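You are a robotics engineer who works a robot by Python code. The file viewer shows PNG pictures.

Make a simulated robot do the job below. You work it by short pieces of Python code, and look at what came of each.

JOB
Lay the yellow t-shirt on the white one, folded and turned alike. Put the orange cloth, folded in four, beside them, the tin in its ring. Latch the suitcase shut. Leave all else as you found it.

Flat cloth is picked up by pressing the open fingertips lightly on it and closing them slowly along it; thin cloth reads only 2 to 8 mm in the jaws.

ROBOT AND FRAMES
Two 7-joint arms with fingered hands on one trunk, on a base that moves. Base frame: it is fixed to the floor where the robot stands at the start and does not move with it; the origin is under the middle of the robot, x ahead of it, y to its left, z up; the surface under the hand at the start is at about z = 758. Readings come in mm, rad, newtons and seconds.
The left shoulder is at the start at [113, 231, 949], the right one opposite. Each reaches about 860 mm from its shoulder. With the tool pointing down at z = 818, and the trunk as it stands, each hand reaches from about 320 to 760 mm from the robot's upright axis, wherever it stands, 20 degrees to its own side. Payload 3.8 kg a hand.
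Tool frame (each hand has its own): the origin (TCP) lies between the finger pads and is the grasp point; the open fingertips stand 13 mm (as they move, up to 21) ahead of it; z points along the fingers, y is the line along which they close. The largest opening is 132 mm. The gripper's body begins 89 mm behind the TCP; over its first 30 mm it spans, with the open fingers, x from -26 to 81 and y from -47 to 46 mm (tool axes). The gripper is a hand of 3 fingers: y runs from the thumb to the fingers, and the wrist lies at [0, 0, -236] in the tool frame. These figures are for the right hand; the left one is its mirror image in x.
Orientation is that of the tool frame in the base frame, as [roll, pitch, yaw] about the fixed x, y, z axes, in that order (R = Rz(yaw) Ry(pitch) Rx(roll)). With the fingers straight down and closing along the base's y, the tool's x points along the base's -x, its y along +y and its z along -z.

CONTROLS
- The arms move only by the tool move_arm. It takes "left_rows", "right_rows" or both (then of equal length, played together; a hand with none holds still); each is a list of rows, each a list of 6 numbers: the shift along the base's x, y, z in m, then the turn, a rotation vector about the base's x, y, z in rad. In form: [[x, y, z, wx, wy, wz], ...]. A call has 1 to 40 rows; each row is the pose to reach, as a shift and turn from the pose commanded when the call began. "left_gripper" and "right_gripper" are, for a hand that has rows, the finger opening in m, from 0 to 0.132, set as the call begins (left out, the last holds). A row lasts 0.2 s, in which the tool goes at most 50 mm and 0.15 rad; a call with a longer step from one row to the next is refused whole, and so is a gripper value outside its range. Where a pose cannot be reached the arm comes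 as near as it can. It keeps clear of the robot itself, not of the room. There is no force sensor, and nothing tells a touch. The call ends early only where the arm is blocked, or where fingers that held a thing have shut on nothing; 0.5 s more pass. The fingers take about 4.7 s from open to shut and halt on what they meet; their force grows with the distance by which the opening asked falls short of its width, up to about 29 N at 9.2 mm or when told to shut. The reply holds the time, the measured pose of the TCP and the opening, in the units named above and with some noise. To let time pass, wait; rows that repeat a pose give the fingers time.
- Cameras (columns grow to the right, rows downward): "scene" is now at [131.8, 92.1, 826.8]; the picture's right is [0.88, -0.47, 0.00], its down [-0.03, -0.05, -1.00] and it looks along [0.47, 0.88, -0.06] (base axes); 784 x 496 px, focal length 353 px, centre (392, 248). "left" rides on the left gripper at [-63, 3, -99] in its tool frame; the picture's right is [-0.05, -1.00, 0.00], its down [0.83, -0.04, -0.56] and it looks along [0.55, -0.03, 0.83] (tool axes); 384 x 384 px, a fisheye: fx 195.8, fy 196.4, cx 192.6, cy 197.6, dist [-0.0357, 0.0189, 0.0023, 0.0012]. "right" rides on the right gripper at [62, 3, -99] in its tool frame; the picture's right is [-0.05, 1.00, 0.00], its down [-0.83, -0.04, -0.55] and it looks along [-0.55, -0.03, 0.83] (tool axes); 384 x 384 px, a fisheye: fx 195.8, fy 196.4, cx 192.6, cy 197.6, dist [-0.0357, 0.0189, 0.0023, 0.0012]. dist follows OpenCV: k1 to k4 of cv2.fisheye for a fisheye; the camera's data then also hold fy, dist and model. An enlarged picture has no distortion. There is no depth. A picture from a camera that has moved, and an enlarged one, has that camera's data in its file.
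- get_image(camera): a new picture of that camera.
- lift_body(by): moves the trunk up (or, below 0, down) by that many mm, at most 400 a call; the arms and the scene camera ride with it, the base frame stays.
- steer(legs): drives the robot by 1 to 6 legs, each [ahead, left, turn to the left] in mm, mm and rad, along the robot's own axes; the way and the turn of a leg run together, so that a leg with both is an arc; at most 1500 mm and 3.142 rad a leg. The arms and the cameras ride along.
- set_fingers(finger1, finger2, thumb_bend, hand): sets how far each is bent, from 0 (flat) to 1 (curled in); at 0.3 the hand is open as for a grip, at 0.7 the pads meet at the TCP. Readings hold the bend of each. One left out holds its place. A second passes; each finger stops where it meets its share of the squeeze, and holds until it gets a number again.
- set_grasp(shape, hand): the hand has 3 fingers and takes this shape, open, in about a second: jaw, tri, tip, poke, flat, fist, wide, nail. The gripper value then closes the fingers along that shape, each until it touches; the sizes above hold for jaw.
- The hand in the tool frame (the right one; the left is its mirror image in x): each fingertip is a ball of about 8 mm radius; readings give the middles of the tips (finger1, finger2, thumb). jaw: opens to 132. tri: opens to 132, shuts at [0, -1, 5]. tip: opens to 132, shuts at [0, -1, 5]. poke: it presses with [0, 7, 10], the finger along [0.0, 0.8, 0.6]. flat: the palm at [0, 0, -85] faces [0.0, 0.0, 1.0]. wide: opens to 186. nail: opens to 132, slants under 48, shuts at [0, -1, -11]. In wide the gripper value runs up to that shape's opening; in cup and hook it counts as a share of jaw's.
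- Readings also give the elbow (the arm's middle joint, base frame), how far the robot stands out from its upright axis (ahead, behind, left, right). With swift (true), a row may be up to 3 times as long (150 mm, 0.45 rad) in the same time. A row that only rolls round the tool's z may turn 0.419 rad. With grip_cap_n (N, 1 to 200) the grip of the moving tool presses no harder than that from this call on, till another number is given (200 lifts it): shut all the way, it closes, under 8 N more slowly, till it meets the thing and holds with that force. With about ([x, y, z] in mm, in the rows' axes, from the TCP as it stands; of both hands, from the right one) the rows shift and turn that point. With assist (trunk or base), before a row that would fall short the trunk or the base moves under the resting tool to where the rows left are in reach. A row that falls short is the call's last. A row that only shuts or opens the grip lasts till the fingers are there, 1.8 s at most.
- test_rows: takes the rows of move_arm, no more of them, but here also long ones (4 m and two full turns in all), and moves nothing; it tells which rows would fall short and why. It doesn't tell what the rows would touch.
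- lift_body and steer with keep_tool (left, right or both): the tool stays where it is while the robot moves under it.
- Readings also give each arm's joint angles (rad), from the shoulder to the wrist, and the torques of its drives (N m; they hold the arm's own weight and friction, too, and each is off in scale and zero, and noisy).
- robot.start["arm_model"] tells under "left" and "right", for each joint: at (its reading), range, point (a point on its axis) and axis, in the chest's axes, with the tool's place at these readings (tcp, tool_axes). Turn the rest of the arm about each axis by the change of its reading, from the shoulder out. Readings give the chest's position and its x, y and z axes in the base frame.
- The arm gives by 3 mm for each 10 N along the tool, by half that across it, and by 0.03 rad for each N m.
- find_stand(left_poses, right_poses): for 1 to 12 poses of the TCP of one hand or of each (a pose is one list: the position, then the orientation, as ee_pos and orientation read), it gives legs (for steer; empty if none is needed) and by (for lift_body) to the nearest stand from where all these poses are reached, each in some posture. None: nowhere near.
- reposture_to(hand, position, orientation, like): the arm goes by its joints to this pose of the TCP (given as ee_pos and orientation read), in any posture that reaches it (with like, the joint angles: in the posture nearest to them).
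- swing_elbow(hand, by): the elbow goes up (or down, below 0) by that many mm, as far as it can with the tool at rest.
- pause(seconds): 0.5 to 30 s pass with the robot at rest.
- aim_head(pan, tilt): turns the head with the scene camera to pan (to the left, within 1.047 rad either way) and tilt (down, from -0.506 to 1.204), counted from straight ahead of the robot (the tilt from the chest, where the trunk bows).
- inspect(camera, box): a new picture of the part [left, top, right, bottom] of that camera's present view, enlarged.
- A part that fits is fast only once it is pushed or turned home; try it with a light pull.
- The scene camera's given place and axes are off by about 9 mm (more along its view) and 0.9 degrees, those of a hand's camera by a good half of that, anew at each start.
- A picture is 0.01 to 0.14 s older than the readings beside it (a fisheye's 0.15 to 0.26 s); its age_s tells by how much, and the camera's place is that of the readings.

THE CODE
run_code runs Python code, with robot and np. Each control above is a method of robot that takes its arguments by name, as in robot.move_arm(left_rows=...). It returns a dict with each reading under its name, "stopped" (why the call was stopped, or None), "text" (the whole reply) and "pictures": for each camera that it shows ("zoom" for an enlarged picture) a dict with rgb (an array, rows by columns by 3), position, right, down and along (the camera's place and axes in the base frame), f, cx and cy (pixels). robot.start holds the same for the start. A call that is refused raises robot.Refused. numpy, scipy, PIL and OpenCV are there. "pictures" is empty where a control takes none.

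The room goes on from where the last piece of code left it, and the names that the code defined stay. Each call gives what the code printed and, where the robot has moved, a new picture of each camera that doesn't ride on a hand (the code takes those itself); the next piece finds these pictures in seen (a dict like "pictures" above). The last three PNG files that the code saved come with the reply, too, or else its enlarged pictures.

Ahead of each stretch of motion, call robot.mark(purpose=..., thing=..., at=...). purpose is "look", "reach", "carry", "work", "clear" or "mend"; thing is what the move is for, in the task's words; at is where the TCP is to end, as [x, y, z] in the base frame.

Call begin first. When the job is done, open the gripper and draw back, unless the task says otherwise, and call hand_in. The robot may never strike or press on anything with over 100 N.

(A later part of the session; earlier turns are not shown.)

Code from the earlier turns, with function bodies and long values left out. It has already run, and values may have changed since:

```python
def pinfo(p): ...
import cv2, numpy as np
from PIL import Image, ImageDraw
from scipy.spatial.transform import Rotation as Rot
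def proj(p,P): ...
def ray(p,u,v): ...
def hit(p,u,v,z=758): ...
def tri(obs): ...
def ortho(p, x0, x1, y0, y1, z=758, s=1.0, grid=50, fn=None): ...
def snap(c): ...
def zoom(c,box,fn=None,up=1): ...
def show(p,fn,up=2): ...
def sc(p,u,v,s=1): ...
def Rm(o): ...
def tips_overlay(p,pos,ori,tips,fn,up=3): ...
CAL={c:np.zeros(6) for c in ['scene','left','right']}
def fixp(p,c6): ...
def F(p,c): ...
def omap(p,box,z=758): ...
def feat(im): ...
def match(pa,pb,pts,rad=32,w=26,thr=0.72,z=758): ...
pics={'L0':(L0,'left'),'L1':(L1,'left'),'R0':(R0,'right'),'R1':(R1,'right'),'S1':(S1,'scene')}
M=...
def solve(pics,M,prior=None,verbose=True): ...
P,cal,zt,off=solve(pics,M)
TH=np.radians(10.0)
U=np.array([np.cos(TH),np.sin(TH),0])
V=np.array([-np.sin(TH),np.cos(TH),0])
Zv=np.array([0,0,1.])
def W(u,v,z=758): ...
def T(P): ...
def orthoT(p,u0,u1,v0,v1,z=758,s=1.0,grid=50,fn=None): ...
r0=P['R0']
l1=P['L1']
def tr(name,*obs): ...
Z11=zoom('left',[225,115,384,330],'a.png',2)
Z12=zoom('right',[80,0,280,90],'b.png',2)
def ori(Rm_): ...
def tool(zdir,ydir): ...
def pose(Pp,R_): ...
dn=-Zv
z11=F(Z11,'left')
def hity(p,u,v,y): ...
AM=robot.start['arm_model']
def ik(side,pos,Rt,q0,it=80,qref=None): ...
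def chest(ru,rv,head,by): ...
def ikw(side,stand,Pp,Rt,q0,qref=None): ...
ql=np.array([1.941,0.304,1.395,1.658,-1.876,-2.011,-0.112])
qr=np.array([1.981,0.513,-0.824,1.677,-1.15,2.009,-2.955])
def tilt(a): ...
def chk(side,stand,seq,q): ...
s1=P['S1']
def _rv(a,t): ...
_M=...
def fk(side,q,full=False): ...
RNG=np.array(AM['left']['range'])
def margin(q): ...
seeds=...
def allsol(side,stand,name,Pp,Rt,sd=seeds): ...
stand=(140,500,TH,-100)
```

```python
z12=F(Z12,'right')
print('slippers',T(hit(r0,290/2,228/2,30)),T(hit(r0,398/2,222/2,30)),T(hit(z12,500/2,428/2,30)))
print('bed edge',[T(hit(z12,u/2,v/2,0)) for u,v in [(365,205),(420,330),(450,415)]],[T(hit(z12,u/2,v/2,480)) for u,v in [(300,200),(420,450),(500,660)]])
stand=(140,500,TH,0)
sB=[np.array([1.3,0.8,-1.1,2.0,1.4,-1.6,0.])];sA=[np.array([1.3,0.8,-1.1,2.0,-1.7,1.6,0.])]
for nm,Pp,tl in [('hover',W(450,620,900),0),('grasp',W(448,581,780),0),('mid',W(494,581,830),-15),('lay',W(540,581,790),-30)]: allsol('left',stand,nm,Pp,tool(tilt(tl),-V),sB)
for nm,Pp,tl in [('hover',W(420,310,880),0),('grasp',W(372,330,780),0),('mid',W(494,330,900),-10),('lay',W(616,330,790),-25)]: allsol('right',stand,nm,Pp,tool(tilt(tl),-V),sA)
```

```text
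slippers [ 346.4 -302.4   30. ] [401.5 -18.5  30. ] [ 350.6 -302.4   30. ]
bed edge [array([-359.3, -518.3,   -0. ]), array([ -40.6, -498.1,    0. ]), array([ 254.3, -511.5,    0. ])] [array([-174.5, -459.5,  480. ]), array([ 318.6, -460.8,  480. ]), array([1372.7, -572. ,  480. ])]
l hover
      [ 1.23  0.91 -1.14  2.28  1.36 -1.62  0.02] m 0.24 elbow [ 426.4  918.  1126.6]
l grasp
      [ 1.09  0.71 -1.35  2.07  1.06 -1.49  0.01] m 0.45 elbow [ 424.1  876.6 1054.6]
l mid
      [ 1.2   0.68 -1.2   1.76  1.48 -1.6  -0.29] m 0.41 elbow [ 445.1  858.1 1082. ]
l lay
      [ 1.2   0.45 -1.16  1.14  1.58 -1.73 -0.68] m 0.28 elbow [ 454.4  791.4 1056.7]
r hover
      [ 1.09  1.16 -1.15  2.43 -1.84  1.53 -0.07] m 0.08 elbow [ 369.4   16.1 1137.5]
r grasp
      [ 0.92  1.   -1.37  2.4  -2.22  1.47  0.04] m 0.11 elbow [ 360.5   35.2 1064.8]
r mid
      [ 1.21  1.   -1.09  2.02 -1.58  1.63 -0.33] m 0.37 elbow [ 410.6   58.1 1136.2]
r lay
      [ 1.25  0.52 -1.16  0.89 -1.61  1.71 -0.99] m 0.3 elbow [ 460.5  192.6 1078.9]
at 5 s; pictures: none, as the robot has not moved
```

```python
ST={}
def upd(r):
    global ST
    if 'left_ee_pos' in r: ST=r
    return r
def brief(r=None):
    r=r or ST
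    print('t',r['time'],'stopped',r['stopped'],'base',r['robot x, y, heading'],'chest',r['chest position'])
    for s in('left','right'):
        R_=Rm(r[s+'_orientation'])
        print(' ',s,T(r[s+'_ee_pos']),'z',np.round([R_[:,2]@U,R_[:,2]@V,R_[2,2]],2),'y',np.round([R_[:,1]@U,R_[:,1]@V,R_[2,1]],2),'w',r[s+'_grip_width'],'q',np.round(r[s+'_joint angles'],2))
Y=np.array([0,1.,0])
robot.mark(purpose="reach",thing="yellow t-shirt",at=W(448,581,780).tolist())
r=upd(robot.reposture_to(hand='right',position=[290,-190,900],orientation=ori(tool(dn,-Y)),like=[1.1,1.1,-1.15,2.35,-1.8,1.55,-0.1]));brief()
r=upd(robot.reposture_to(hand='left',position=[315,130,900],orientation=ori(tool(dn,-Y)),like=[1.23,0.91,-1.14,2.28,1.36,-1.62,0.02]));brief()
print(r['text'])
```

```text
t 9.2 stopped None base [0.3, -1.5, -0.003] chest [-16.2, 0.1, 1182.1]
  left [ 416.   429.3 1191.1] z [-0.  0. -1.] y [0.18 0.98 0.  ] w 131.9 q [ 1.95  0.31  1.39  1.66 -1.88 -2.01 -0.12]
  right [ 252.4 -237.1  899.9] z [ 0. -0. -1.] y [-0.17 -0.99  0.  ] w 131.9 q [ 1.13  1.16 -1.09  2.42 -1.77  1.56 -0.09]
t 15.4 stopped None base [0.3, -1.5, -0.003] chest [-17.1, -0.1, 1182.7]
  left [332.7  72.9 899.9] z [-0. -0. -1.] y [-0.17 -0.99  0.  ] w 131.9 q [ 1.21  0.94 -1.13  2.27  1.37 -1.62 -0.02]
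  right [ 252.8 -237.1  900. ] z [ 0. -0. -1.] y [-0.17 -0.99  0.  ] w 131.9 q [ 1.13  1.16 -1.1   2.41 -1.77  1.56 -0.1 ]
time: 15.4
left_ee_pos: [315.0, 129.6, 899.9]
left_orientation: [3.14, 0.0, 0.003]
left_grip_width: 131.9
left_shape: jaw
left_bend: [0.3, 0.3, 0.3]
left_fingertips: [[-11.9, 74.1, 4.9], [12.0, 73.6, 5.2], [0.1, -74.8, 3.0]]
left_joint angles: [1.213, 0.937, -1.127, 2.271, 1.367, -1.618, -0.019]
left_joint torques: [17.14, 8.23, 5.82, 1.43, 0.08, 0.11, 0.14]
left_elbow: [279.0, 426.9, 1127.1]
right_ee_pos: [290.1, -189.6, 900.0]
right_orientation: [3.138, -0.002, 0.005]
right_grip_width: 131.9
right_shape: jaw
right_bend: [0.3, 0.3, 0.3]
right_fingertips: [[12.1, 73.2, 5.0], [-11.5, 73.8, 4.9], [-0.2, -75.2, 4.0]]
right_joint angles: [1.129, 1.161, -1.098, 2.414, -1.768, 1.559, -0.099]
right_joint torques: [10.09, 4.66, 4.67, 1.42, -0.05, 0.0, -0.05]
right_elbow: [233.0, -482.0, 1146.9]
trunk travel left (down, up): [-480.0, 1.0]
robot x, y, heading: [0.3, -1.5, -0.003]
stands out: [380.0, 280.0, 490.0, 540.0]
chest position: [-17.1, -0.1, 1182.7]
chest axes: [[0.9921, 0.0, -0.1257], [0.0, 1.0, 0.0], [0.1257, 0.0, 0.9921]]
head pan, tilt: [0.202, 0.4]
at 15 s; pictures: scene
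```

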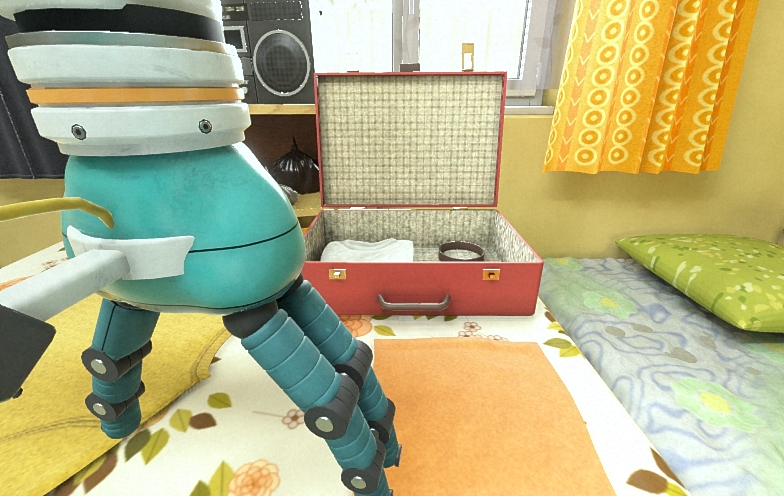

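```python
print([T(hit(l1,u/2,v/2,0)) for u,v in [(100,283),(55,337),(47,203)]])
def leg_to(ru,rv,head=TH):
    x,y,h=ST['robot x, y, heading']; d=W(ru,rv,0)[:2]-np.array([x,y]); th=head-h
    a=h+th/2; Rz=np.array([[np.cos(a),np.sin(a)],[-np.sin(a),np.cos(a)]]); k=1 if abs(th)<1e-4 else (th/2)/np.sin(th/2)
    v=Rz@d*k; return [float(v[0]),float(v[1]),float(th)]
lg=leg_to(138,500);print(lg)
robot.mark(purpose="reach",thing="yellow t-shirt",at=W(453,630,900).tolist())
r=upd(robot.steer(legs=[lg]));brief();print(T([*ST['robot x, y, heading'][:2],0]))
r=upd(robot.aim_head(pan=0,tilt=0.75));print(r['head pan, tilt'])
S2=r['pictures']['scene'];L2=snap('left');R2=snap('right');show(L2,'a.png');show(R2,'b.png')
```

```text
[array([ 324.8, 1603.6,    0. ]), array([ 165.7, 2034.9,    0. ]), array([ 746.3, 1766.3,    0. ])]
[93.08349260098609, 512.4580170807507, 0.17753292519943295]
t 20.4 stopped None base [53.0, 508.3, 0.169] chest [36.5, 503.8, 1182.8]
  left [455.7 618.  900.5] z [-0. -0. -1.] y [-0. -1.  0.] w 131.9 q [ 1.21  0.94 -1.13  2.27  1.37 -1.62 -0.02]
  right [429.6 298.3 899.3] z [ 0. -0. -1.] y [-0.01 -1.    0.  ] w 131.9 q [ 1.13  1.16 -1.1   2.41 -1.77  1.56 -0.09]
[140.5 491.4   0. ]
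[0.002, 0.749]
Traceback (most recent call last):
  File "code20", line 10, in <module>
    S2=r['pictures']['scene'];L2=snap('left');R2=snap('right');show(L2,'a.png');show(R2,'b.png')
       ~~~~~~~~~~~~~^^^^^^^^^
KeyError: 'scene'
at 22 s; pictures: scene
```

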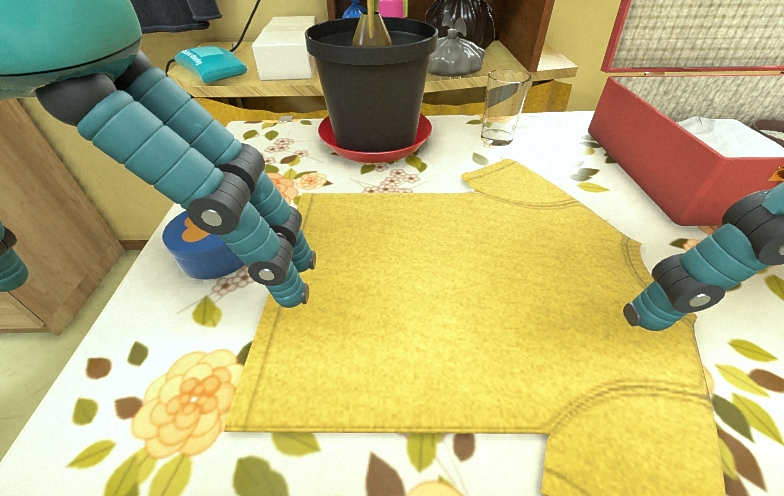

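```python
S2=snap('scene');L2=snap('left');R2=snap('right')
orthoT(F(S2,'scene'),300,950,150,800,s=1.4,fn='a.png');orthoT(F(L2,'left'),300,950,150,800,s=1.4,fn='b.png');orthoT(F(R2,'right'),280,650,100,650,s=1.4,fn='c.png')
```

```text
at 22 s; pictures: a.png, b.png, c.png
```

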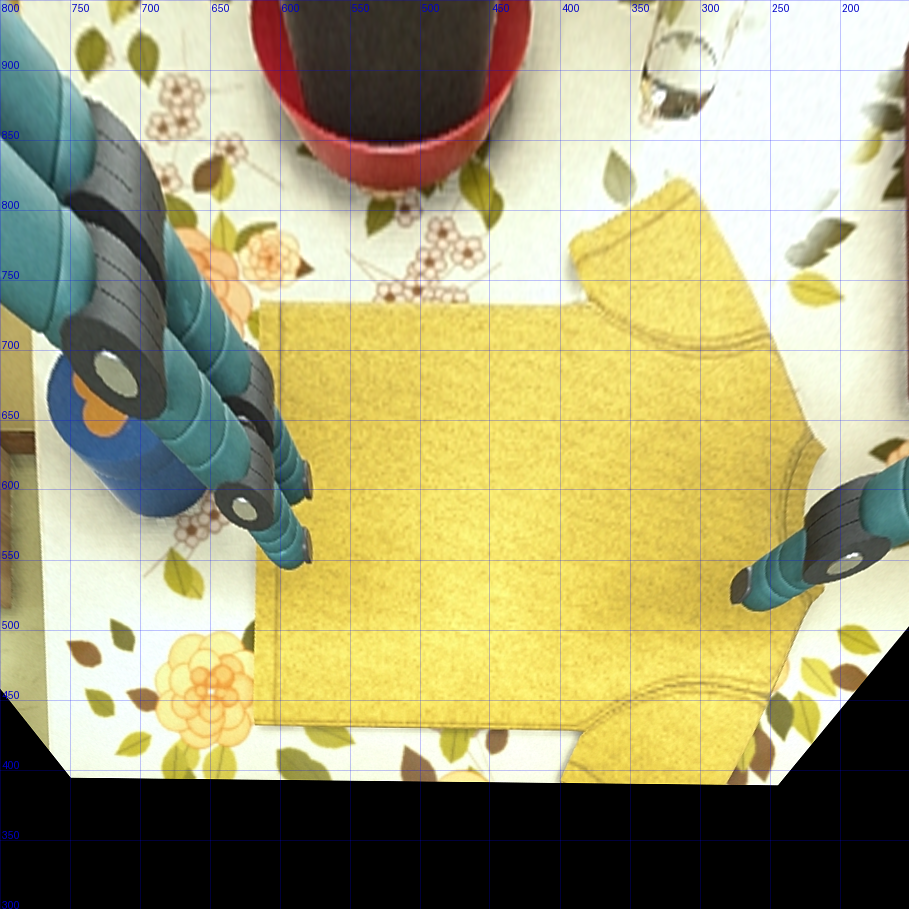

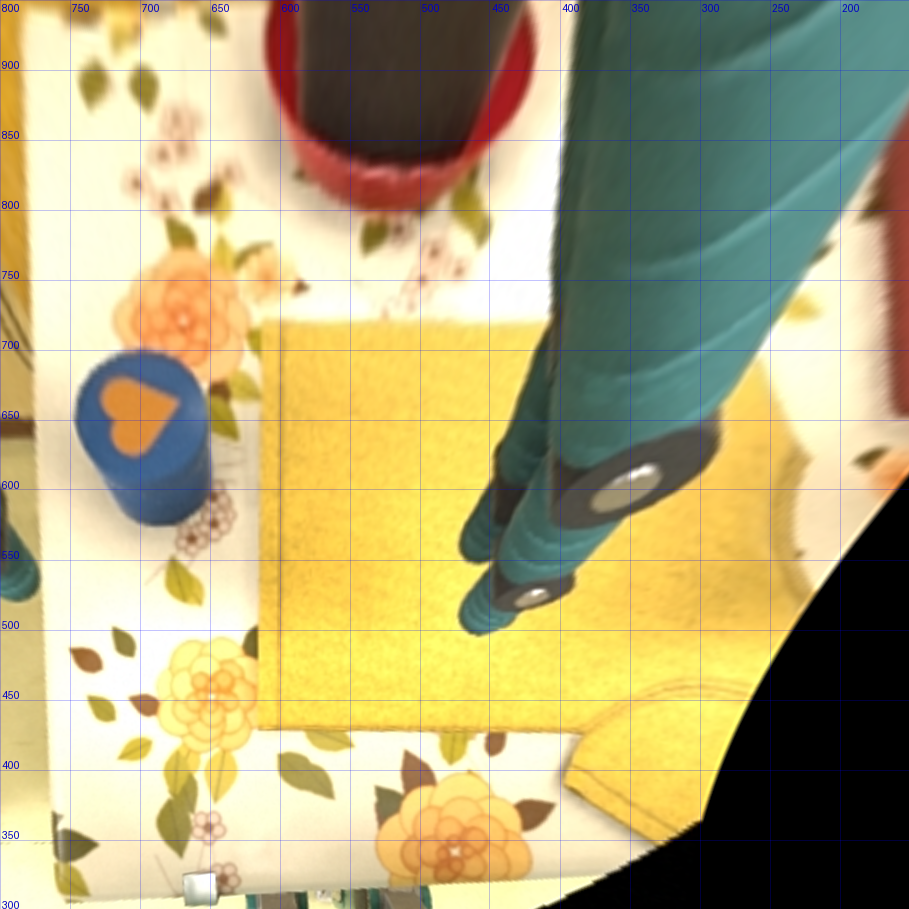

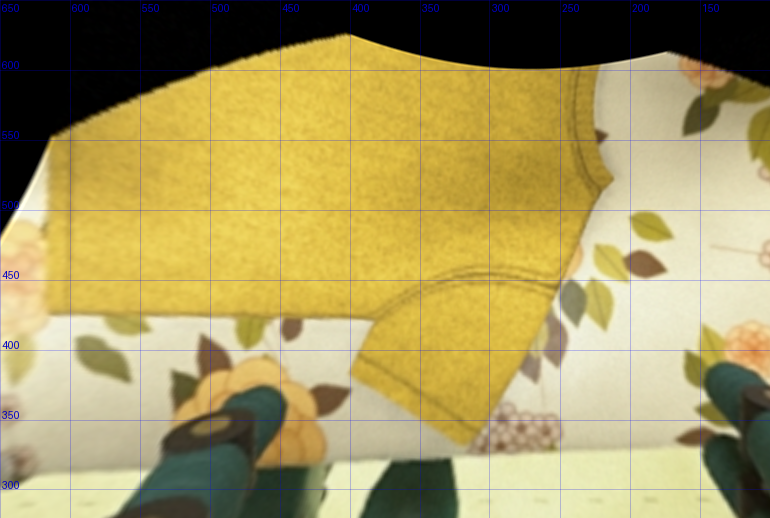

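```python
pics.update({'S2':(S2,'scene'),'L2':(L2,'left'),'R2':(R2,'right')})
ptsT=[(455,650),(415,690),(485,745),(455,735),(410,585),(410,500),(420,460),(365,475),(535,668),(570,660),(770,605),(735,665),(810,500),(890,715),(775,205),(470,215),(480,185),(415,250),(345,290),(400,130),(345,160),(370,420),(360,650),(620,150),(640,80),(570,100),(490,90)]
pts2=[tuple(W(u,v)[:2]) for u,v in ptsT]
def addm(a,b,pts,rad=16):
    m=match(F(*pics[a]),F(*pics[b]),pts,rad=rad)
    print(a,b,[(*T(k[2])[:2].astype(int).tolist(),*np.round(T(k[3])-T(k[2]))[:2].astype(int).tolist()) for k in m])
    return [(a,b,k[0],k[1]) for k in m]
for a,b in [('S2','L2'),('S2','R2'),('S2','L1'),('S2','S1'),('S2','R1'),('L2','R2'),('L2','L1'),('L2','L0'),('R2','R0'),('R2','R1'),('R2','L0'),('R2','S1')]: M+=addm(a,b,pts2)
P,cal,zt,off=solve(pics,M); CAL.update(cal)
```

```text
S2 L2 [(455, 650, -4, 0), (485, 745, -5, -1), (455, 735, -4, -1), (535, 668, -5, 0), (570, 660, -6, 0), (770, 605, -14, 2)]
S2 R2 []
S2 L1 [(455, 650, 2, -1), (485, 745, 2, 0), (455, 735, 2, 0), (535, 668, 3, 0), (570, 660, 2, 0), (620, 150, 1, 3)]
S2 S1 [(770, 605, 2, -3), (810, 500, 1, -3), (890, 715, 2, -4), (620, 150, 0, 2)]
S2 R1 [(455, 650, 0, 0), (535, 668, 1, 0), (890, 715, 4, 2), (775, 205, 0, 5), (620, 150, 0, 2)]
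L2 R2 [(410, 585, -3, -6), (410, 500, -3, -5), (420, 460, -4, -4), (370, 420, -4, -4), (360, 650, -2, -6)]
L2 L1 [(455, 650, 6, 0), (415, 690, 6, 0), (485, 745, 7, 1), (455, 735, 7, 1), (410, 585, 5, 0), (410, 500, 5, -1), (420, 460, 6, -1), (535, 668, 8, 0), (570, 660, 9, 0), (370, 420, 4, 0), (360, 650, 7, 1)]
L2 L0 [(455, 650, 6, 2), (415, 690, 5, 2), (485, 745, 7, 3), (455, 735, 7, 4), (410, 585, 5, 1), (410, 500, 4, 0), (420, 460, 6, 0), (365, 475, 5, 0), (535, 668, 8, 3), (370, 420, 4, 1)]
R2 R0 [(415, 250, 5, 2), (345, 160, 5, 3), (490, 90, 3, 3)]
R2 R1 [(410, 585, 7, 5), (410, 500, 7, 4), (420, 460, 8, 4), (470, 215, 7, 4), (480, 185, 6, 4), (415, 250, 8, 4), (400, 130, 8, 5), (370, 420, 7, 3), (360, 650, 7, 6), (490, 90, 6, 5)]
R2 L0 [(410, 585, 8, 7), (410, 500, 8, 5), (420, 460, 10, 4), (470, 215, 7, 4), (480, 185, 7, 5), (415, 250, 8, 4), (400, 130, 9, 6), (370, 420, 8, 4)]
R2 S1 [(470, 215, 6, 2), (480, 185, 6, 3), (490, 90, 6, 4)]
rms 0.6319651900792884 z 757.7384170364547
scene [-0.54 -0.16  0.42] [-4.4  9.8  1.8]
left [-0.35  0.41  0.8 ] [ 0.7  1.4 -0. ]
right [-0.03  0.05 -0.18] [-0.7  0.4 -0.5]
L0 [-0.18 -0.03  0.03] [-1.4 -0.1 -0.8]
L1 [ 0.06 -0.15  0.07] [-0.9 -0.7  0.3]
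R0 [ 0.11 -0.12  0.19] [1.1 0.4 1. ]
R1 [0.14 0.05 0.04] [ 1.  -0.6  0.1]
S1 [-0.03  0.02 -0.01] [-0.3  0.3  0.1]
S2 [ 0.03 -0.01 -0.  ] [ 0.1 -0.2 -0.4]
L2 [ 0.1  -0.31 -0.18] [-1.1 -0.3  1.3]
R2 [ 0.36 -0.02 -0.18] [ 2.2  0.9 -0.4]
at 22 s; pictures: none, as the robot has not moved
```

```python
from scipy.spatial.transform import Slerp
CMD={}
def sync():
    for s in('left','right'): CMD[s]=(np.array(ST[s+'_ee_pos'],float),Rm(ST[s+'_orientation']))
def rows_for(s,path):
    p0,R0_=CMD[s]
    return [list(map(float,np.r_[(p-p0)/1000,Rot.from_matrix(R_@R0_.T).as_rotvec()])) for p,R_ in path]
def seg(a,b,n,ease=False):
    sl=Slerp([0,1],Rot.from_matrix([a[1],b[1]])); out=[]
    for i in range(1,n+1):
        t=i/n
        if ease: t=0.5*t+0.5*(3*t*t-2*t**3)
        out.append((a[0]+(b[0]-a[0])*t,sl(t).as_matrix()))
    return out
def nrows(a,b,step=40,ang=0.12):
    return max(1,int(np.ceil(max(np.linalg.norm(b[0]-a[0])/step,np.linalg.norm(Rot.from_matrix(b[1]@a[1].T).as_rotvec())/ang))))
def test(left=None,right=None):
    kw={}
    if left: kw['left_rows']=rows_for('left',left)
    if right: kw['right_rows']=rows_for('right',right)
    print(robot.test_rows(**kw)['text'])
def go(left=None,right=None,lg=None,rg=None,quiet=False,**kw):
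    if left: kw['left_rows']=rows_for('left',left)
    if right: kw['right_rows']=rows_for('right',right)
    if lg is not None: kw['left_gripper']=lg/1000
    if rg is not None: kw['right_gripper']=rg/1000
    r=upd(robot.move_arm(**kw))
    for s,pa in(('left',left),('right',right)):
        if pa:
            CMD[s]=pa[-1]; e=T(np.array(r[s+'_ee_pos'])-pa[-1][0])
            if not quiet: print(s,'err',e,'ang',round(np.linalg.norm(Rot.from_matrix(Rm(r[s+'_orientation'])@pa[-1][1].T).as_rotvec()),3),'tips',r[s+'_fingertips'],'tq',r[s+'_joint torques'])
    extra=[l for l in r['text'].split('\n') if not l.startswith(('left_','right_','time','trunk','robot x','stands','chest','head'))]
    if extra: print('EXTRA',extra)
    if not quiet or r['stopped']: brief()
    return r
sync()
RD=tool(dn,-V)
tl=(W(447,580,805),RD); trr=(W(366,326,805),RD)
pl=seg(CMD['left'],tl,12,True); pr=seg(CMD['right'],trr,12,True)
test(pl,pr)
robot.mark(purpose="reach",thing="yellow t-shirt",at=W(447,580,780).tolist())
go(pl,pr,44,44)
L3=snap('left');R3=snap('right');show(L3,'a.png');show(R3,'b.png')
```

```text
every row is in reach
left fingertips at the last pose, as now bent (base frame): [[341.0, 574.0, 800.0], [364.0, 578.0, 800.0], [327.0, 723.0, 801.0]]
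right fingertips at the last pose, as now bent (base frame): [[328.0, 314.0, 800.0], [305.0, 309.0, 800.0], [291.0, 458.0, 801.0]]
left err [0.5 0.5 0. ] ang 0.004 tips [[-12.5, 29.8, 5.4], [11.0, 29.3, 5.0], [-0.2, -30.8, 4.4]] tq [17.79, 6.44, 5.45, 3.02, 0.03, 0.18, 0.16]
right err [-0.  -0.5  0.4] ang 0.002 tips [[11.8, 30.3, 4.8], [-11.8, 30.0, 5.3], [0.6, -30.5, 3.5]] tq [8.72, 4.7, 3.67, 3.2, -0.05, -0.05, -0.09]
EXTRA ["left joints allow a turn about the tool's z of: [3.142, -3.316]", "right joints allow a turn about the tool's z of: [3.316, -4.014]"]
t 24.5 stopped None base [53.0, 508.5, 0.169] chest [36.3, 504.3, 1182.8]
  left [447.5 580.5 805. ] z [-0. -0. -1.] y [-0. -1.  0.] w 44.2 q [ 1.09  0.75 -1.29  2.13  1.11 -1.54  0.  ]
  right [366.  325.5 805.4] z [ 0. -0. -1.] y [ 0. -1.  0.] w 44.5 q [ 0.92  0.99 -1.3   2.46 -2.17  1.55  0.07]
at 24 s; pictures: scene, a.png, b.png
```

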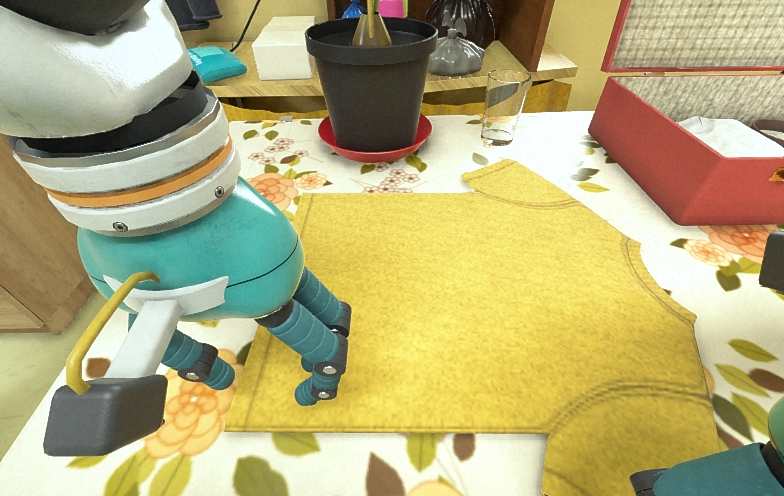

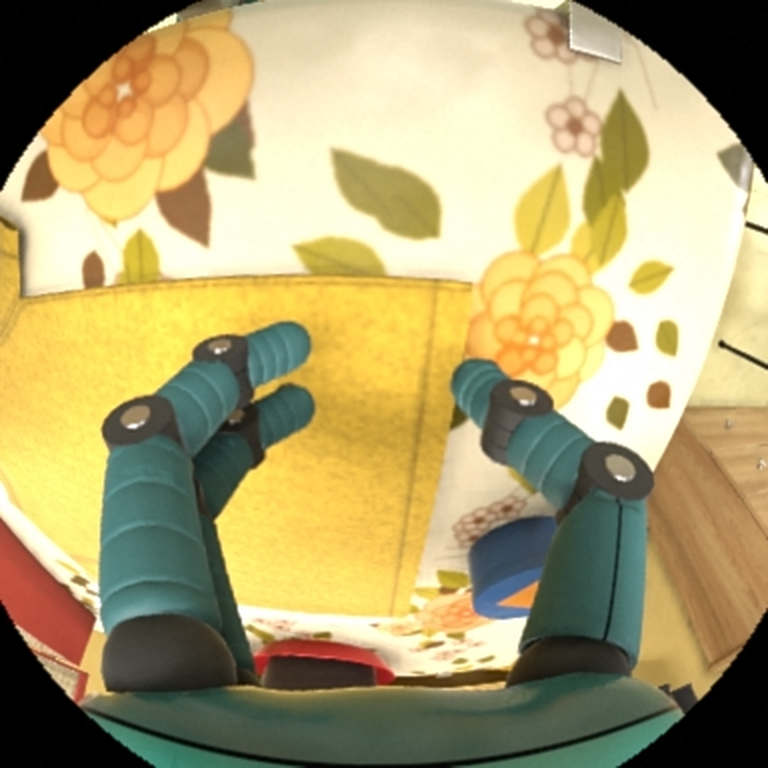

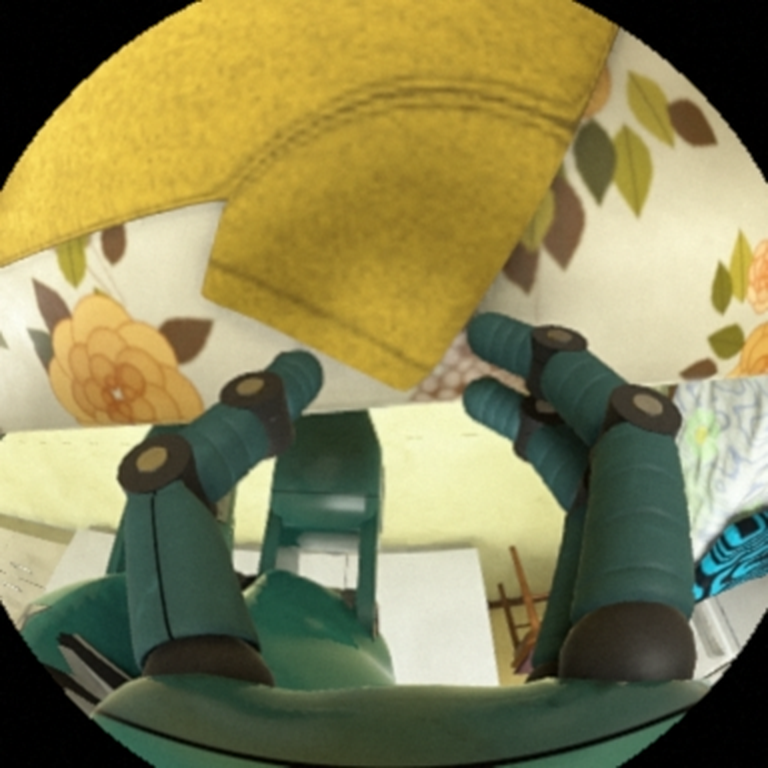

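```python
def tipsW(s): return np.array(ST[s+'_ee_pos'])+np.array(ST[s+'_fingertips'])@Rm(ST[s+'_orientation']).T
def near(p,cam,c,z=762,half=90,s=4,fn='a.png',marks=None,grid=20):
    u,v=c[0],c[1]; u0,u1,v0,v1=round(u-half),round(u+half),round(v-half),round(v+half)
    im=orthoT(F(p,cam),u0,u1,v0,v1,z=z,s=s,grid=grid); d=ImageDraw.Draw(im)
    for m in (marks if marks is not None else []):
        t=T(m); x=(v1-t[1])*s;y=(u1-t[0])*s; d.ellipse([x-8*s,y-8*s,x+8*s,y+8*s],outline=(255,0,0))
    im.save(fn)
near(L3,'left',(447,580),fn='a.png',marks=tipsW('left'));near(R3,'right',(366,326),fn='b.png',marks=tipsW('right'))
pics.update({'L3':(L3,'left'),'R3':(R3,'right')})
for a,b in [('L3','L2'),('L3','S2'),('L3','R2'),('R3','R2'),('R3','R1')]: M+=addm(a,b,pts2)
P,cal,zt,off=solve(pics,M)
```

```text
L3 L2 [(455, 650, 1, 1), (415, 690, 0, 1), (485, 745, 1, 2), (455, 735, 0, 1), (410, 585, 0, 1), (410, 500, 0, 0), (420, 460, 0, 0), (570, 660, 2, 2), (770, 605, 4, 2), (735, 665, 4, 2), (810, 500, 4, 0), (890, 715, 8, 3), (360, 650, 0, 1)]
L3 S2 [(485, 745, 2, 3), (570, 660, 4, 2), (770, 605, 10, 0), (775, 205, 9, -13)]
L3 R2 [(410, 585, -3, -4), (410, 500, -3, -3), (420, 460, -3, -3), (360, 650, -2, -4)]
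R3 R2 [(420, 460, 1, -2), (415, 250, 0, 0), (370, 420, 1, -2)]
R3 R1 [(420, 460, 3, -2), (365, 475, 2, -2), (415, 250, 2, 1), (345, 160, 1, 2), (370, 420, 3, -1)]
rms 0.6118197235211283 z 757.7906148374851
scene [-0.53 -0.18  0.42] [-4.1 10.1  1.5]
left [-0.52  0.32  0.83] [ 1.2  1.1 -0.5]
right [-0.03  0.03 -0.14] [-1.  -0.2 -0.6]
L0 [-0.22 -0.07  0.1 ] [-1.7 -0.2 -1.1]
L1 [ 0.03 -0.21  0.14] [-0.9 -0.8  0.2]
R0 [ 0.11 -0.12  0.23] [1.2 0.4 1.1]
R1 [0.16 0.05 0.08] [ 1.2 -0.7  0.2]
S1 [-0.02  0.02 -0.01] [-0.4  0.3  0.1]
S2 [ 0.03 -0.01  0.  ] [ 0.1 -0.2 -0.4]
L2 [-0.02 -0.2  -0.16] [-1.2 -0.2  1. ]
R2 [ 0.39  0.02 -0.14] [ 1.4 -0.  -0.1]
L3 [ 0.06 -0.19 -0.17] [-0.7  0.   1. ]
R3 [ 0.01 -0.03 -0.11] [ 1.5  1.1 -0.8]
at 24 s; pictures: a.png, b.png
```

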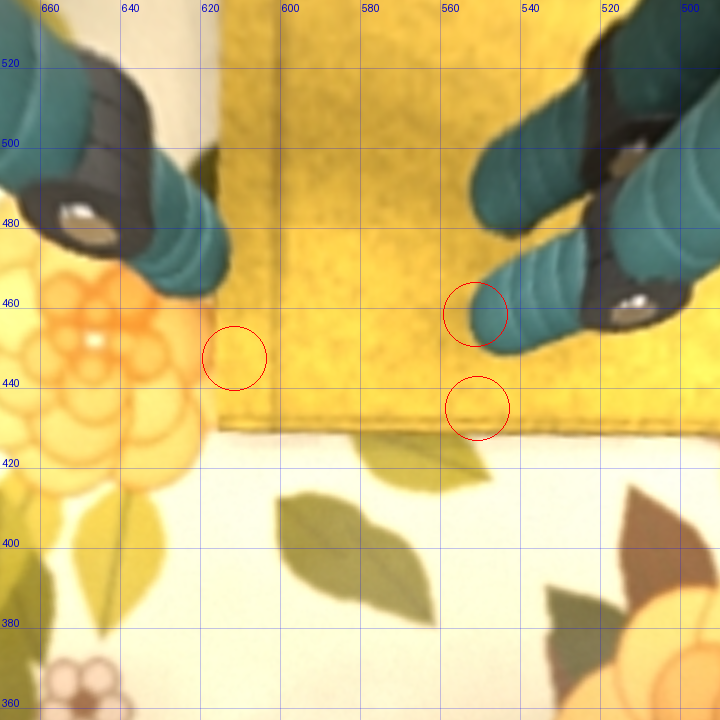

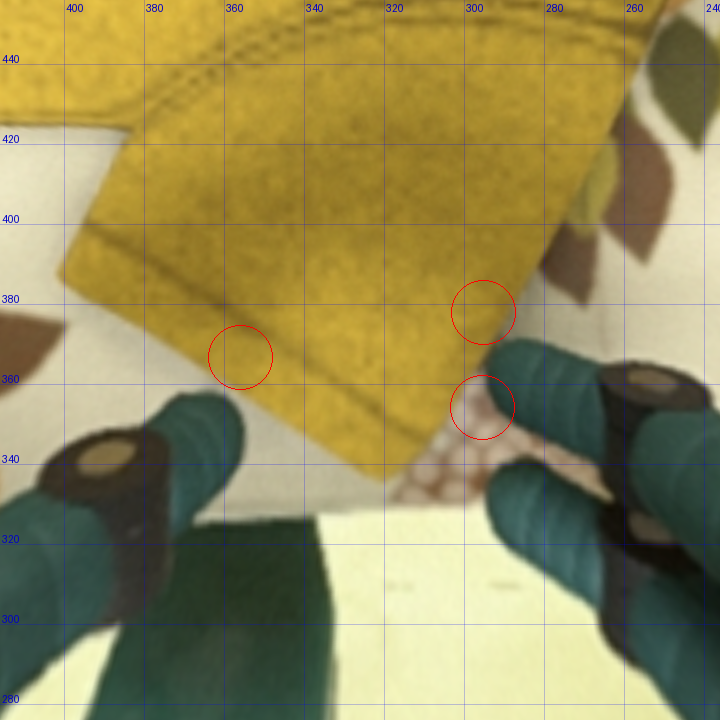

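```python
def Rz(d): return Rot.from_euler('z',np.radians(d)).as_matrix()
def Rv(d): return Rot.from_rotvec(-V*np.radians(d)).as_matrix()   # +: fingers point away (+u)
def Ru(d): return Rot.from_rotvec(U*np.radians(d)).as_matrix()    # +: fingers point left (+v)
print(Rv(30)@dn@U, Ru(30)@dn@V)
a=(W(446,577,783),RD); b=(W(374,337,783),Rz(-25)@RD)
pl=seg(CMD['left'],a,4)+seg(a,(W(446,577,773),RD),3); pr=seg(CMD['right'],b,4)+seg(b,(W(374,337,773),b[1]),3)
go(pl,pr)
L4=snap('left');R4=snap('right');show(L4,'a.png');show(R4,'b.png')
```

```text
0.4999999999999999 0.4999999999999999
left err [-0.4  0.5  0.1] ang 0.004 tips [[-12.5, 29.8, 5.4], [12.1, 30.2, 4.5], [-0.2, -30.8, 4.4]] tq [15.59, 5.69, 4.91, 2.77, 0.02, 0.21, 0.07]
right err [0.2 0.5 3.3] ang 0.005 tips [[11.8, 30.3, 4.8], [-11.8, 30.0, 5.3], [0.6, -30.5, 3.5]] tq [7.19, 3.47, 1.88, 2.12, 0.13, -0.17, -0.05]
EXTRA ["left joints allow a turn about the tool's z of: [3.665, -3.491]", "right joints allow a turn about the tool's z of: [2.967, -4.538]"]
t 26.2 stopped None base [52.9, 508.4, 0.169] chest [35.4, 504.4, 1182.8]
  left [445.6 577.5 773.1] z [-0. -0. -1.] y [-0. -1.  0.] w 44.2 q [ 1.05  0.72 -1.33  2.07  1.04 -1.49 -0.01]
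  right [374.2 337.5 776.3] z [ 0. -0. -1.] y [-0.42 -0.91 -0.  ] w 44.8 q [ 0.82  0.91 -1.26  2.37 -2.25  1.58  0.44]
at 26 s; pictures: scene, a.png, b.png
```

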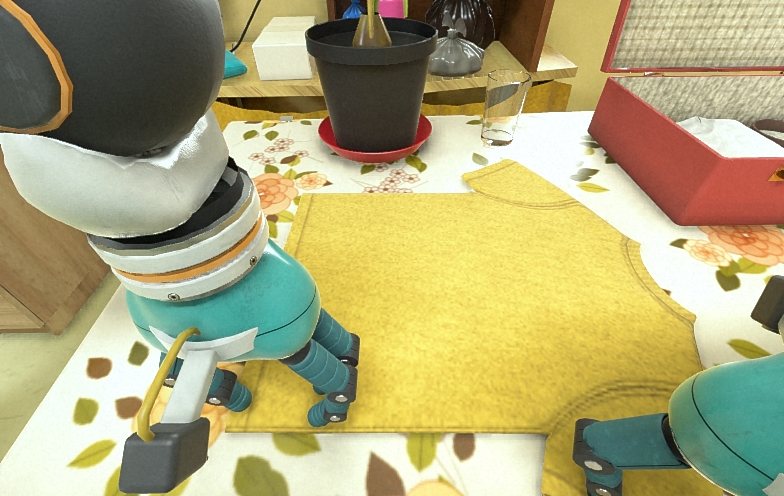

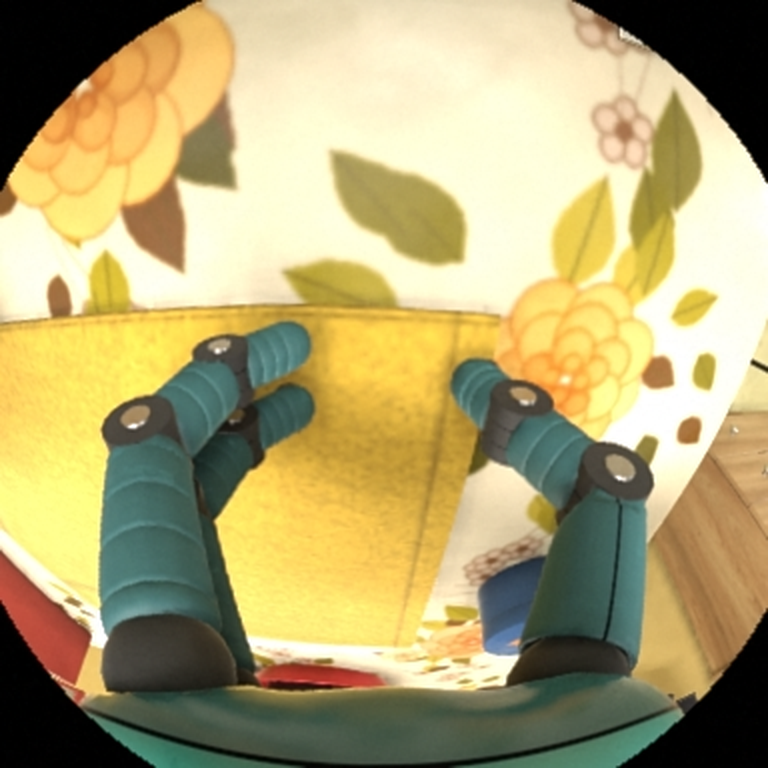

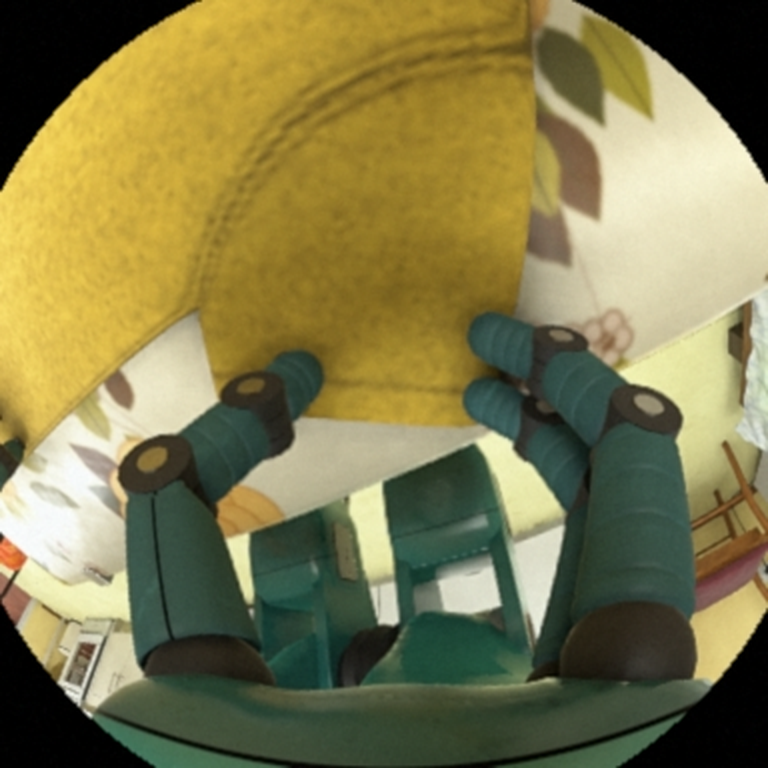

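```python
def off_(s,du=0,dv=0,dz=0): return (CMD[s][0]+W(du,dv,dz),CMD[s][1])
go([off_('left',dz=-2.5)],None)
e=ST['left_ee_pos'][2]-CMD['left'][0][2]
if e<1.5: go([off_('left',dz=-2.0)],None)
```

```text
left err [-0.2  0.1  2.1] ang 0.005 tips [[-12.6, 28.5, 5.0], [11.8, 28.9, 5.2], [-0.2, -30.8, 4.4]] tq [14.63, 6.53, 3.78, 2.08, -0.11, 0.2, 0.15]
EXTRA ["left joints allow a turn about the tool's z of: [3.665, -3.491]"]
t 26.9 stopped None base [52.9, 508.5, 0.169] chest [35.3, 504.3, 1182.8]
  left [445.8 577.1 772.6] z [-0. -0. -1.] y [-0. -1.  0.] w 44.5 q [ 1.05  0.72 -1.33  2.07  1.04 -1.49 -0.02]
  right [374.2 337.4 776.4] z [ 0. -0. -1.] y [-0.42 -0.91  0.  ] w 44.5 q [ 0.82  0.91 -1.26  2.37 -2.25  1.58  0.44]
at 27 s; pictures: scene
```

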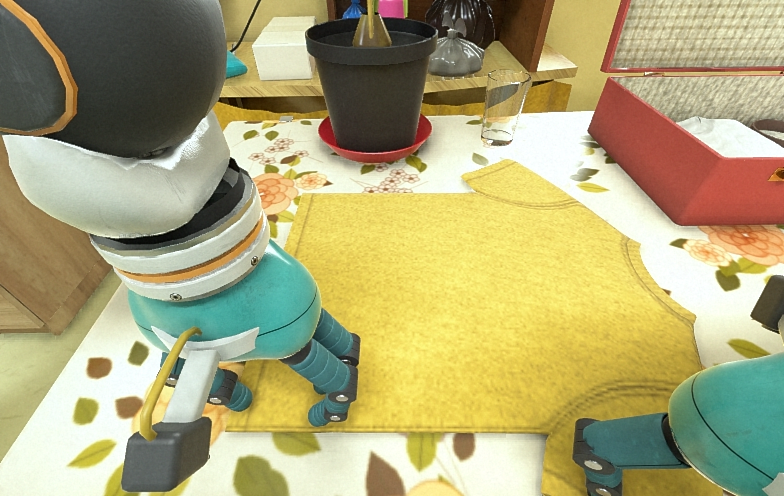

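```python
pl=seg(CMD['left'],off_('left',dv=-7),9); pr=seg(CMD['right'],off_('right',du=2,dv=5,dz=0.7),9)
go(pl,pr,0,0)
L5=snap('left');R5=snap('right');show(L5,'a.png');show(R5,'b.png')
```

```text
left err [ 0.1 -0.1  2.5] ang 0.007 tips [[-12.0, 8.1, 3.8], [13.2, 6.9, 4.9], [0.3, -6.7, 4.1]] tq [14.67, 4.73, 3.88, 2.06, -0.07, 0.18, 0.11]
right err [-0.3  0.3  2.1] ang 0.007 tips [[12.6, -0.8, 3.9], [-12.0, -0.7, 3.1], [-0.3, -13.2, 2.5]] tq [8.17, 3.68, 2.57, 2.63, 0.01, 0.03, -0.04]
EXTRA ["left joints allow a turn about the tool's z of: [3.665, -3.491]", "right joints allow a turn about the tool's z of: [2.967, -4.538]"]
t 31.5 stopped None base [52.9, 508.5, 0.169] chest [35.5, 504.4, 1182.7]
  left [446.1 569.9 773. ] z [ 0.   -0.01 -1.  ] y [-0.   -1.    0.01] w 0.0 q [ 1.06  0.7  -1.33  2.06  1.03 -1.5  -0.01]
  right [375.7 342.3 775.8] z [ 0.01  0.   -1.  ] y [-0.42 -0.91 -0.  ] w 2.2 q [ 0.82  0.89 -1.26  2.36 -2.25  1.58  0.44]
at 31 s; pictures: scene, a.png, b.png
```

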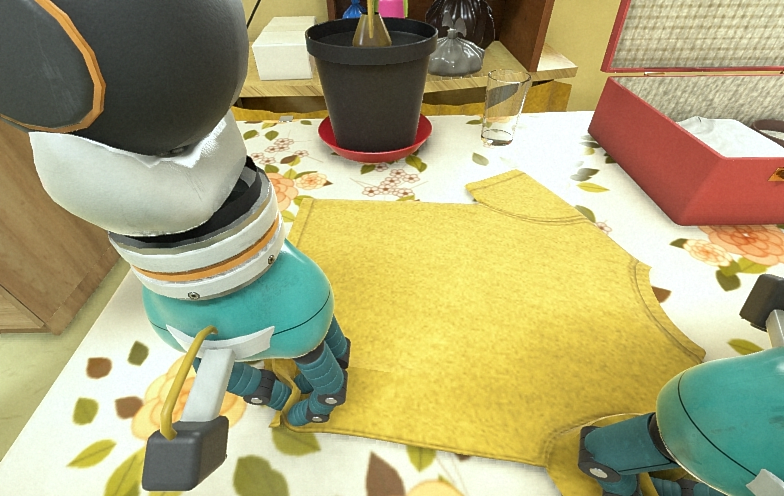

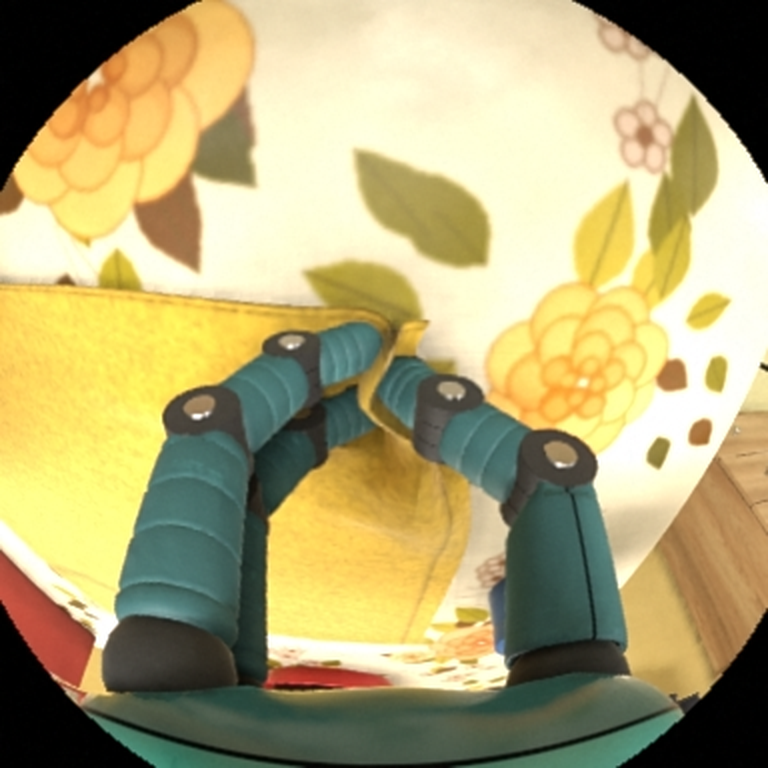

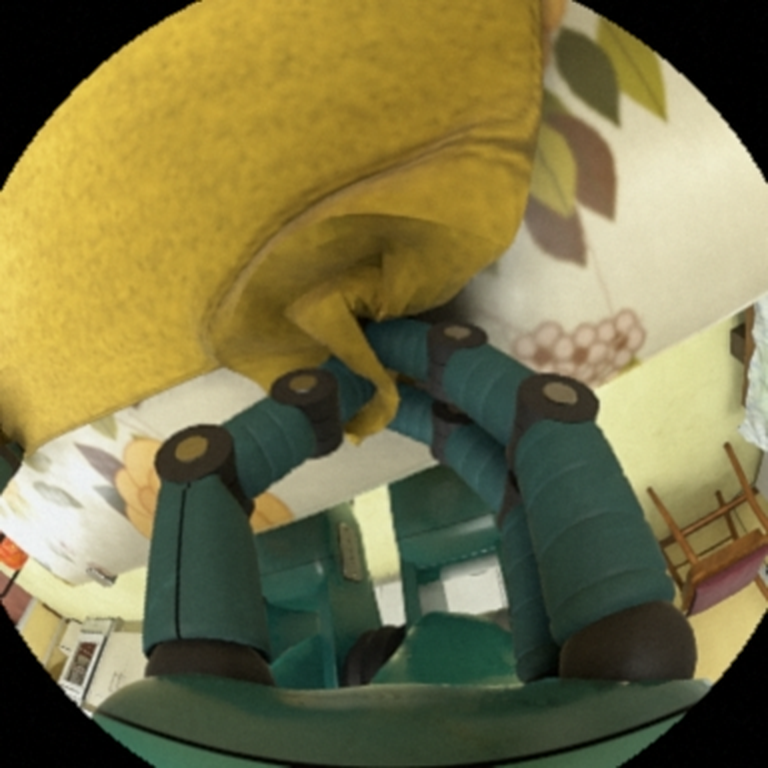

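```python
S5=snap('scene')
im=orthoT(F(S5,'scene'),300,900,150,750,z=762,s=1.6,fn='a.png')
Zs=zoom('scene',[200,300,400,460],'b.png')
orthoT(F(R5,'right'),300,650,150,550,z=762,s=2,fn='c.png')
```

```text
at 31 s; pictures: a.png, b.png, c.png
```

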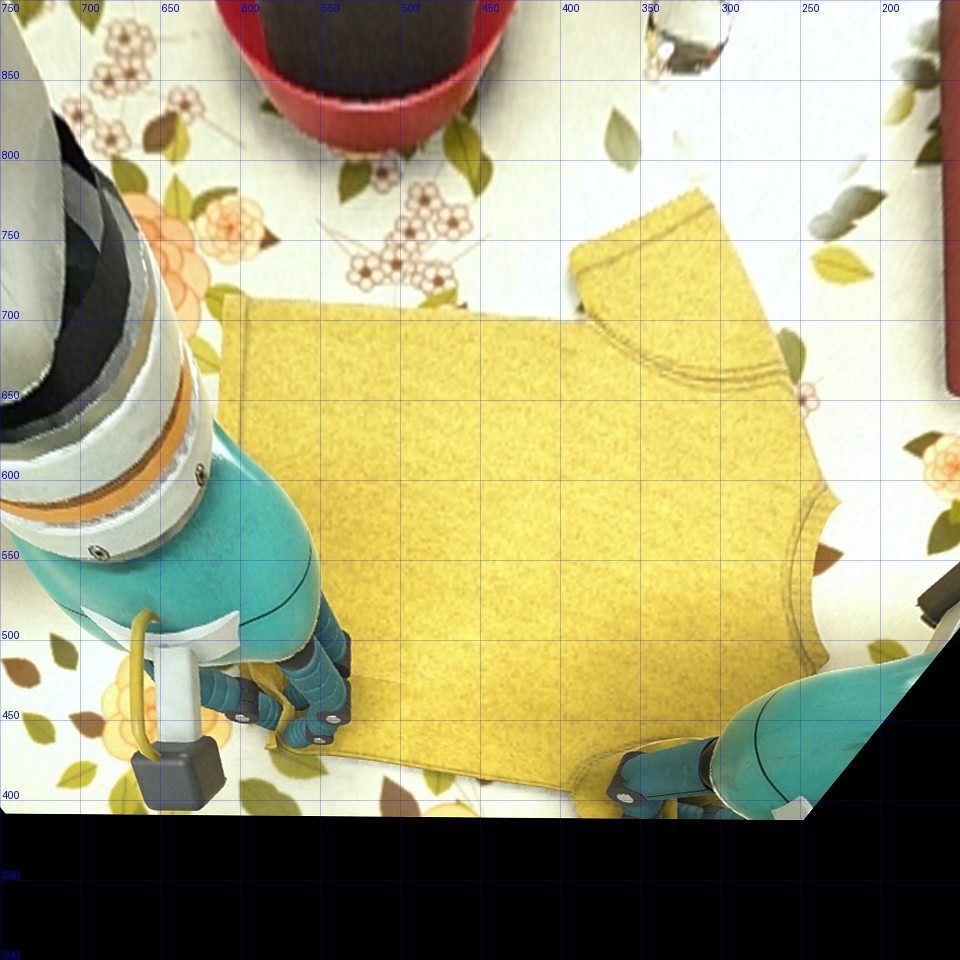

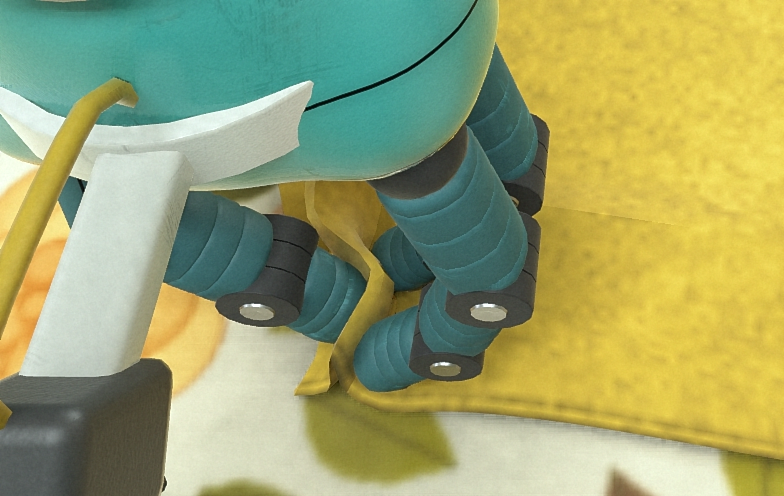

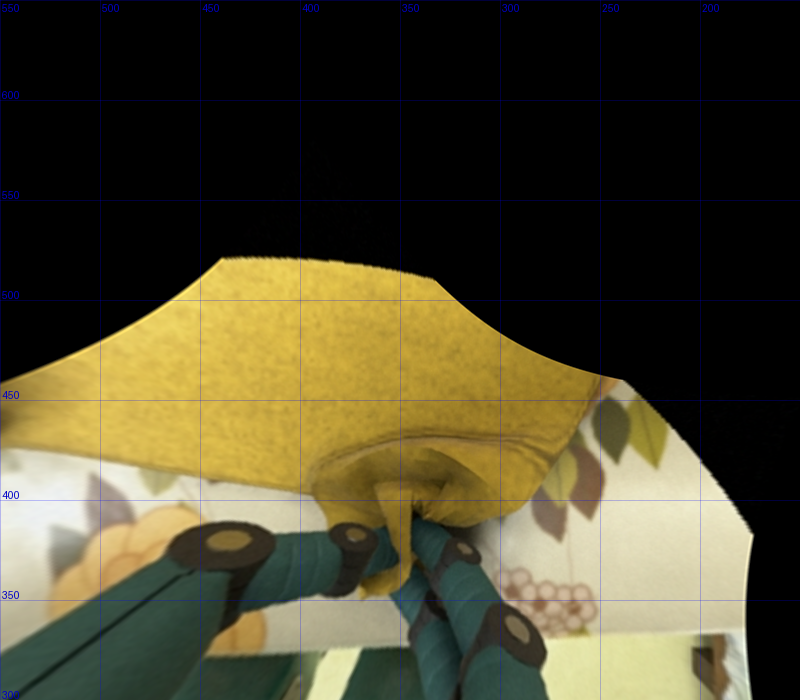

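```python
def frame(u,v,deg):
    a=np.radians(deg); ax=np.sin(a)*U+np.cos(a)*V; n=np.cos(a)*U-np.sin(a)*V; o=W(u,v,0)
    return (lambda nn,al,z: o+nn*n+al*ax+z*Zv),(lambda P_: np.round([(np.array(P_)-o)@n,(np.array(P_)-o)@ax,P_[2]],1))
SW,ST_=frame(537,226,4.3)
def arc(s,n1,al1,z1,h,Rend,N,SW,ST_):
    n0,al0,z0=ST_(CMD[s][0]); sl=Slerp([0,1],Rot.from_matrix([CMD[s][1],Rend])); out=[]
    for i in range(1,N+1):
        t=i/N; c=(1-np.cos(np.pi*t))/2
        out.append((SW(n0+(n1-n0)*c,al0+(al1-al0)*c,z0+(z1-z0)*c+h*np.sin(np.pi*t)),sl(c).as_matrix()))
    return out
print(ST_(CMD['left'][0]),ST_(CMD['right'][0]))
PL=arc('left',-42,340,788,34,Rz(-4)@Rv(-28)@RD,20,SW,ST_); PR=arc('right',28,120,791,88,Rz(-4)@Rv(-25)@Rz(18)@RD,20,SW,ST_)
test(PL,PR)
robot.mark(purpose="work",thing="yellow t-shirt",at=PL[-1][0].tolist())
go(PL[:11],PR[:11])
L6=snap('left');R6=snap('right');show(L6,'a.png');show(R6,'b.png')
```

```text
[-116.5  336.2  770.5] [-169.2  103.6  773.7]
every row is in reach
left fingertips at the last pose, as now bent (base frame): [[402.0, 641.0, 789.0], [423.0, 644.0, 778.0], [412.0, 657.0, 784.0]]
right fingertips at the last pose, as now bent (base frame): [[513.0, 443.0, 783.0], [494.0, 433.0, 793.0], [499.0, 450.0, 790.0]]
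left err [0.8 0.3 0.1] ang 0.008 tips [[-12.0, 8.1, 3.8], [11.9, 6.1, 4.6], [0.3, -6.7, 4.1]] tq [20.22, 6.7, 5.76, 2.77, 0.12, 0.11, 0.17]
right err [-0.   0.2  0.3] ang 0.002 tips [[12.6, -0.8, 3.9], [-12.0, -0.7, 3.1], [-0.3, -13.2, 2.5]] tq [12.41, 4.79, 5.45, 2.17, 0.09, -0.03, -0.04]
EXTRA ["left joints allow a turn about the tool's z of: [2.618, -3.316]", "right joints allow a turn about the tool's z of: [3.316, -2.618]"]
t 34.2 stopped None base [52.9, 508.5, 0.169] chest [36.2, 504.3, 1182.7]
  left [490.  569.3 814.3] z [-0.27  0.01 -0.96] y [-0.04 -1.    0.  ] w 0.0 q [ 1.17  0.65 -1.21  1.73  1.46 -1.59 -0.33]
  right [490.4 343.1 870.9] z [-0.25  0.05 -0.97] y [-0.05 -1.   -0.04] w 1.7 q [ 1.12  0.9  -1.05  1.92 -1.6   1.64 -0.32]
at 34 s; pictures: scene, a.png, b.png
```

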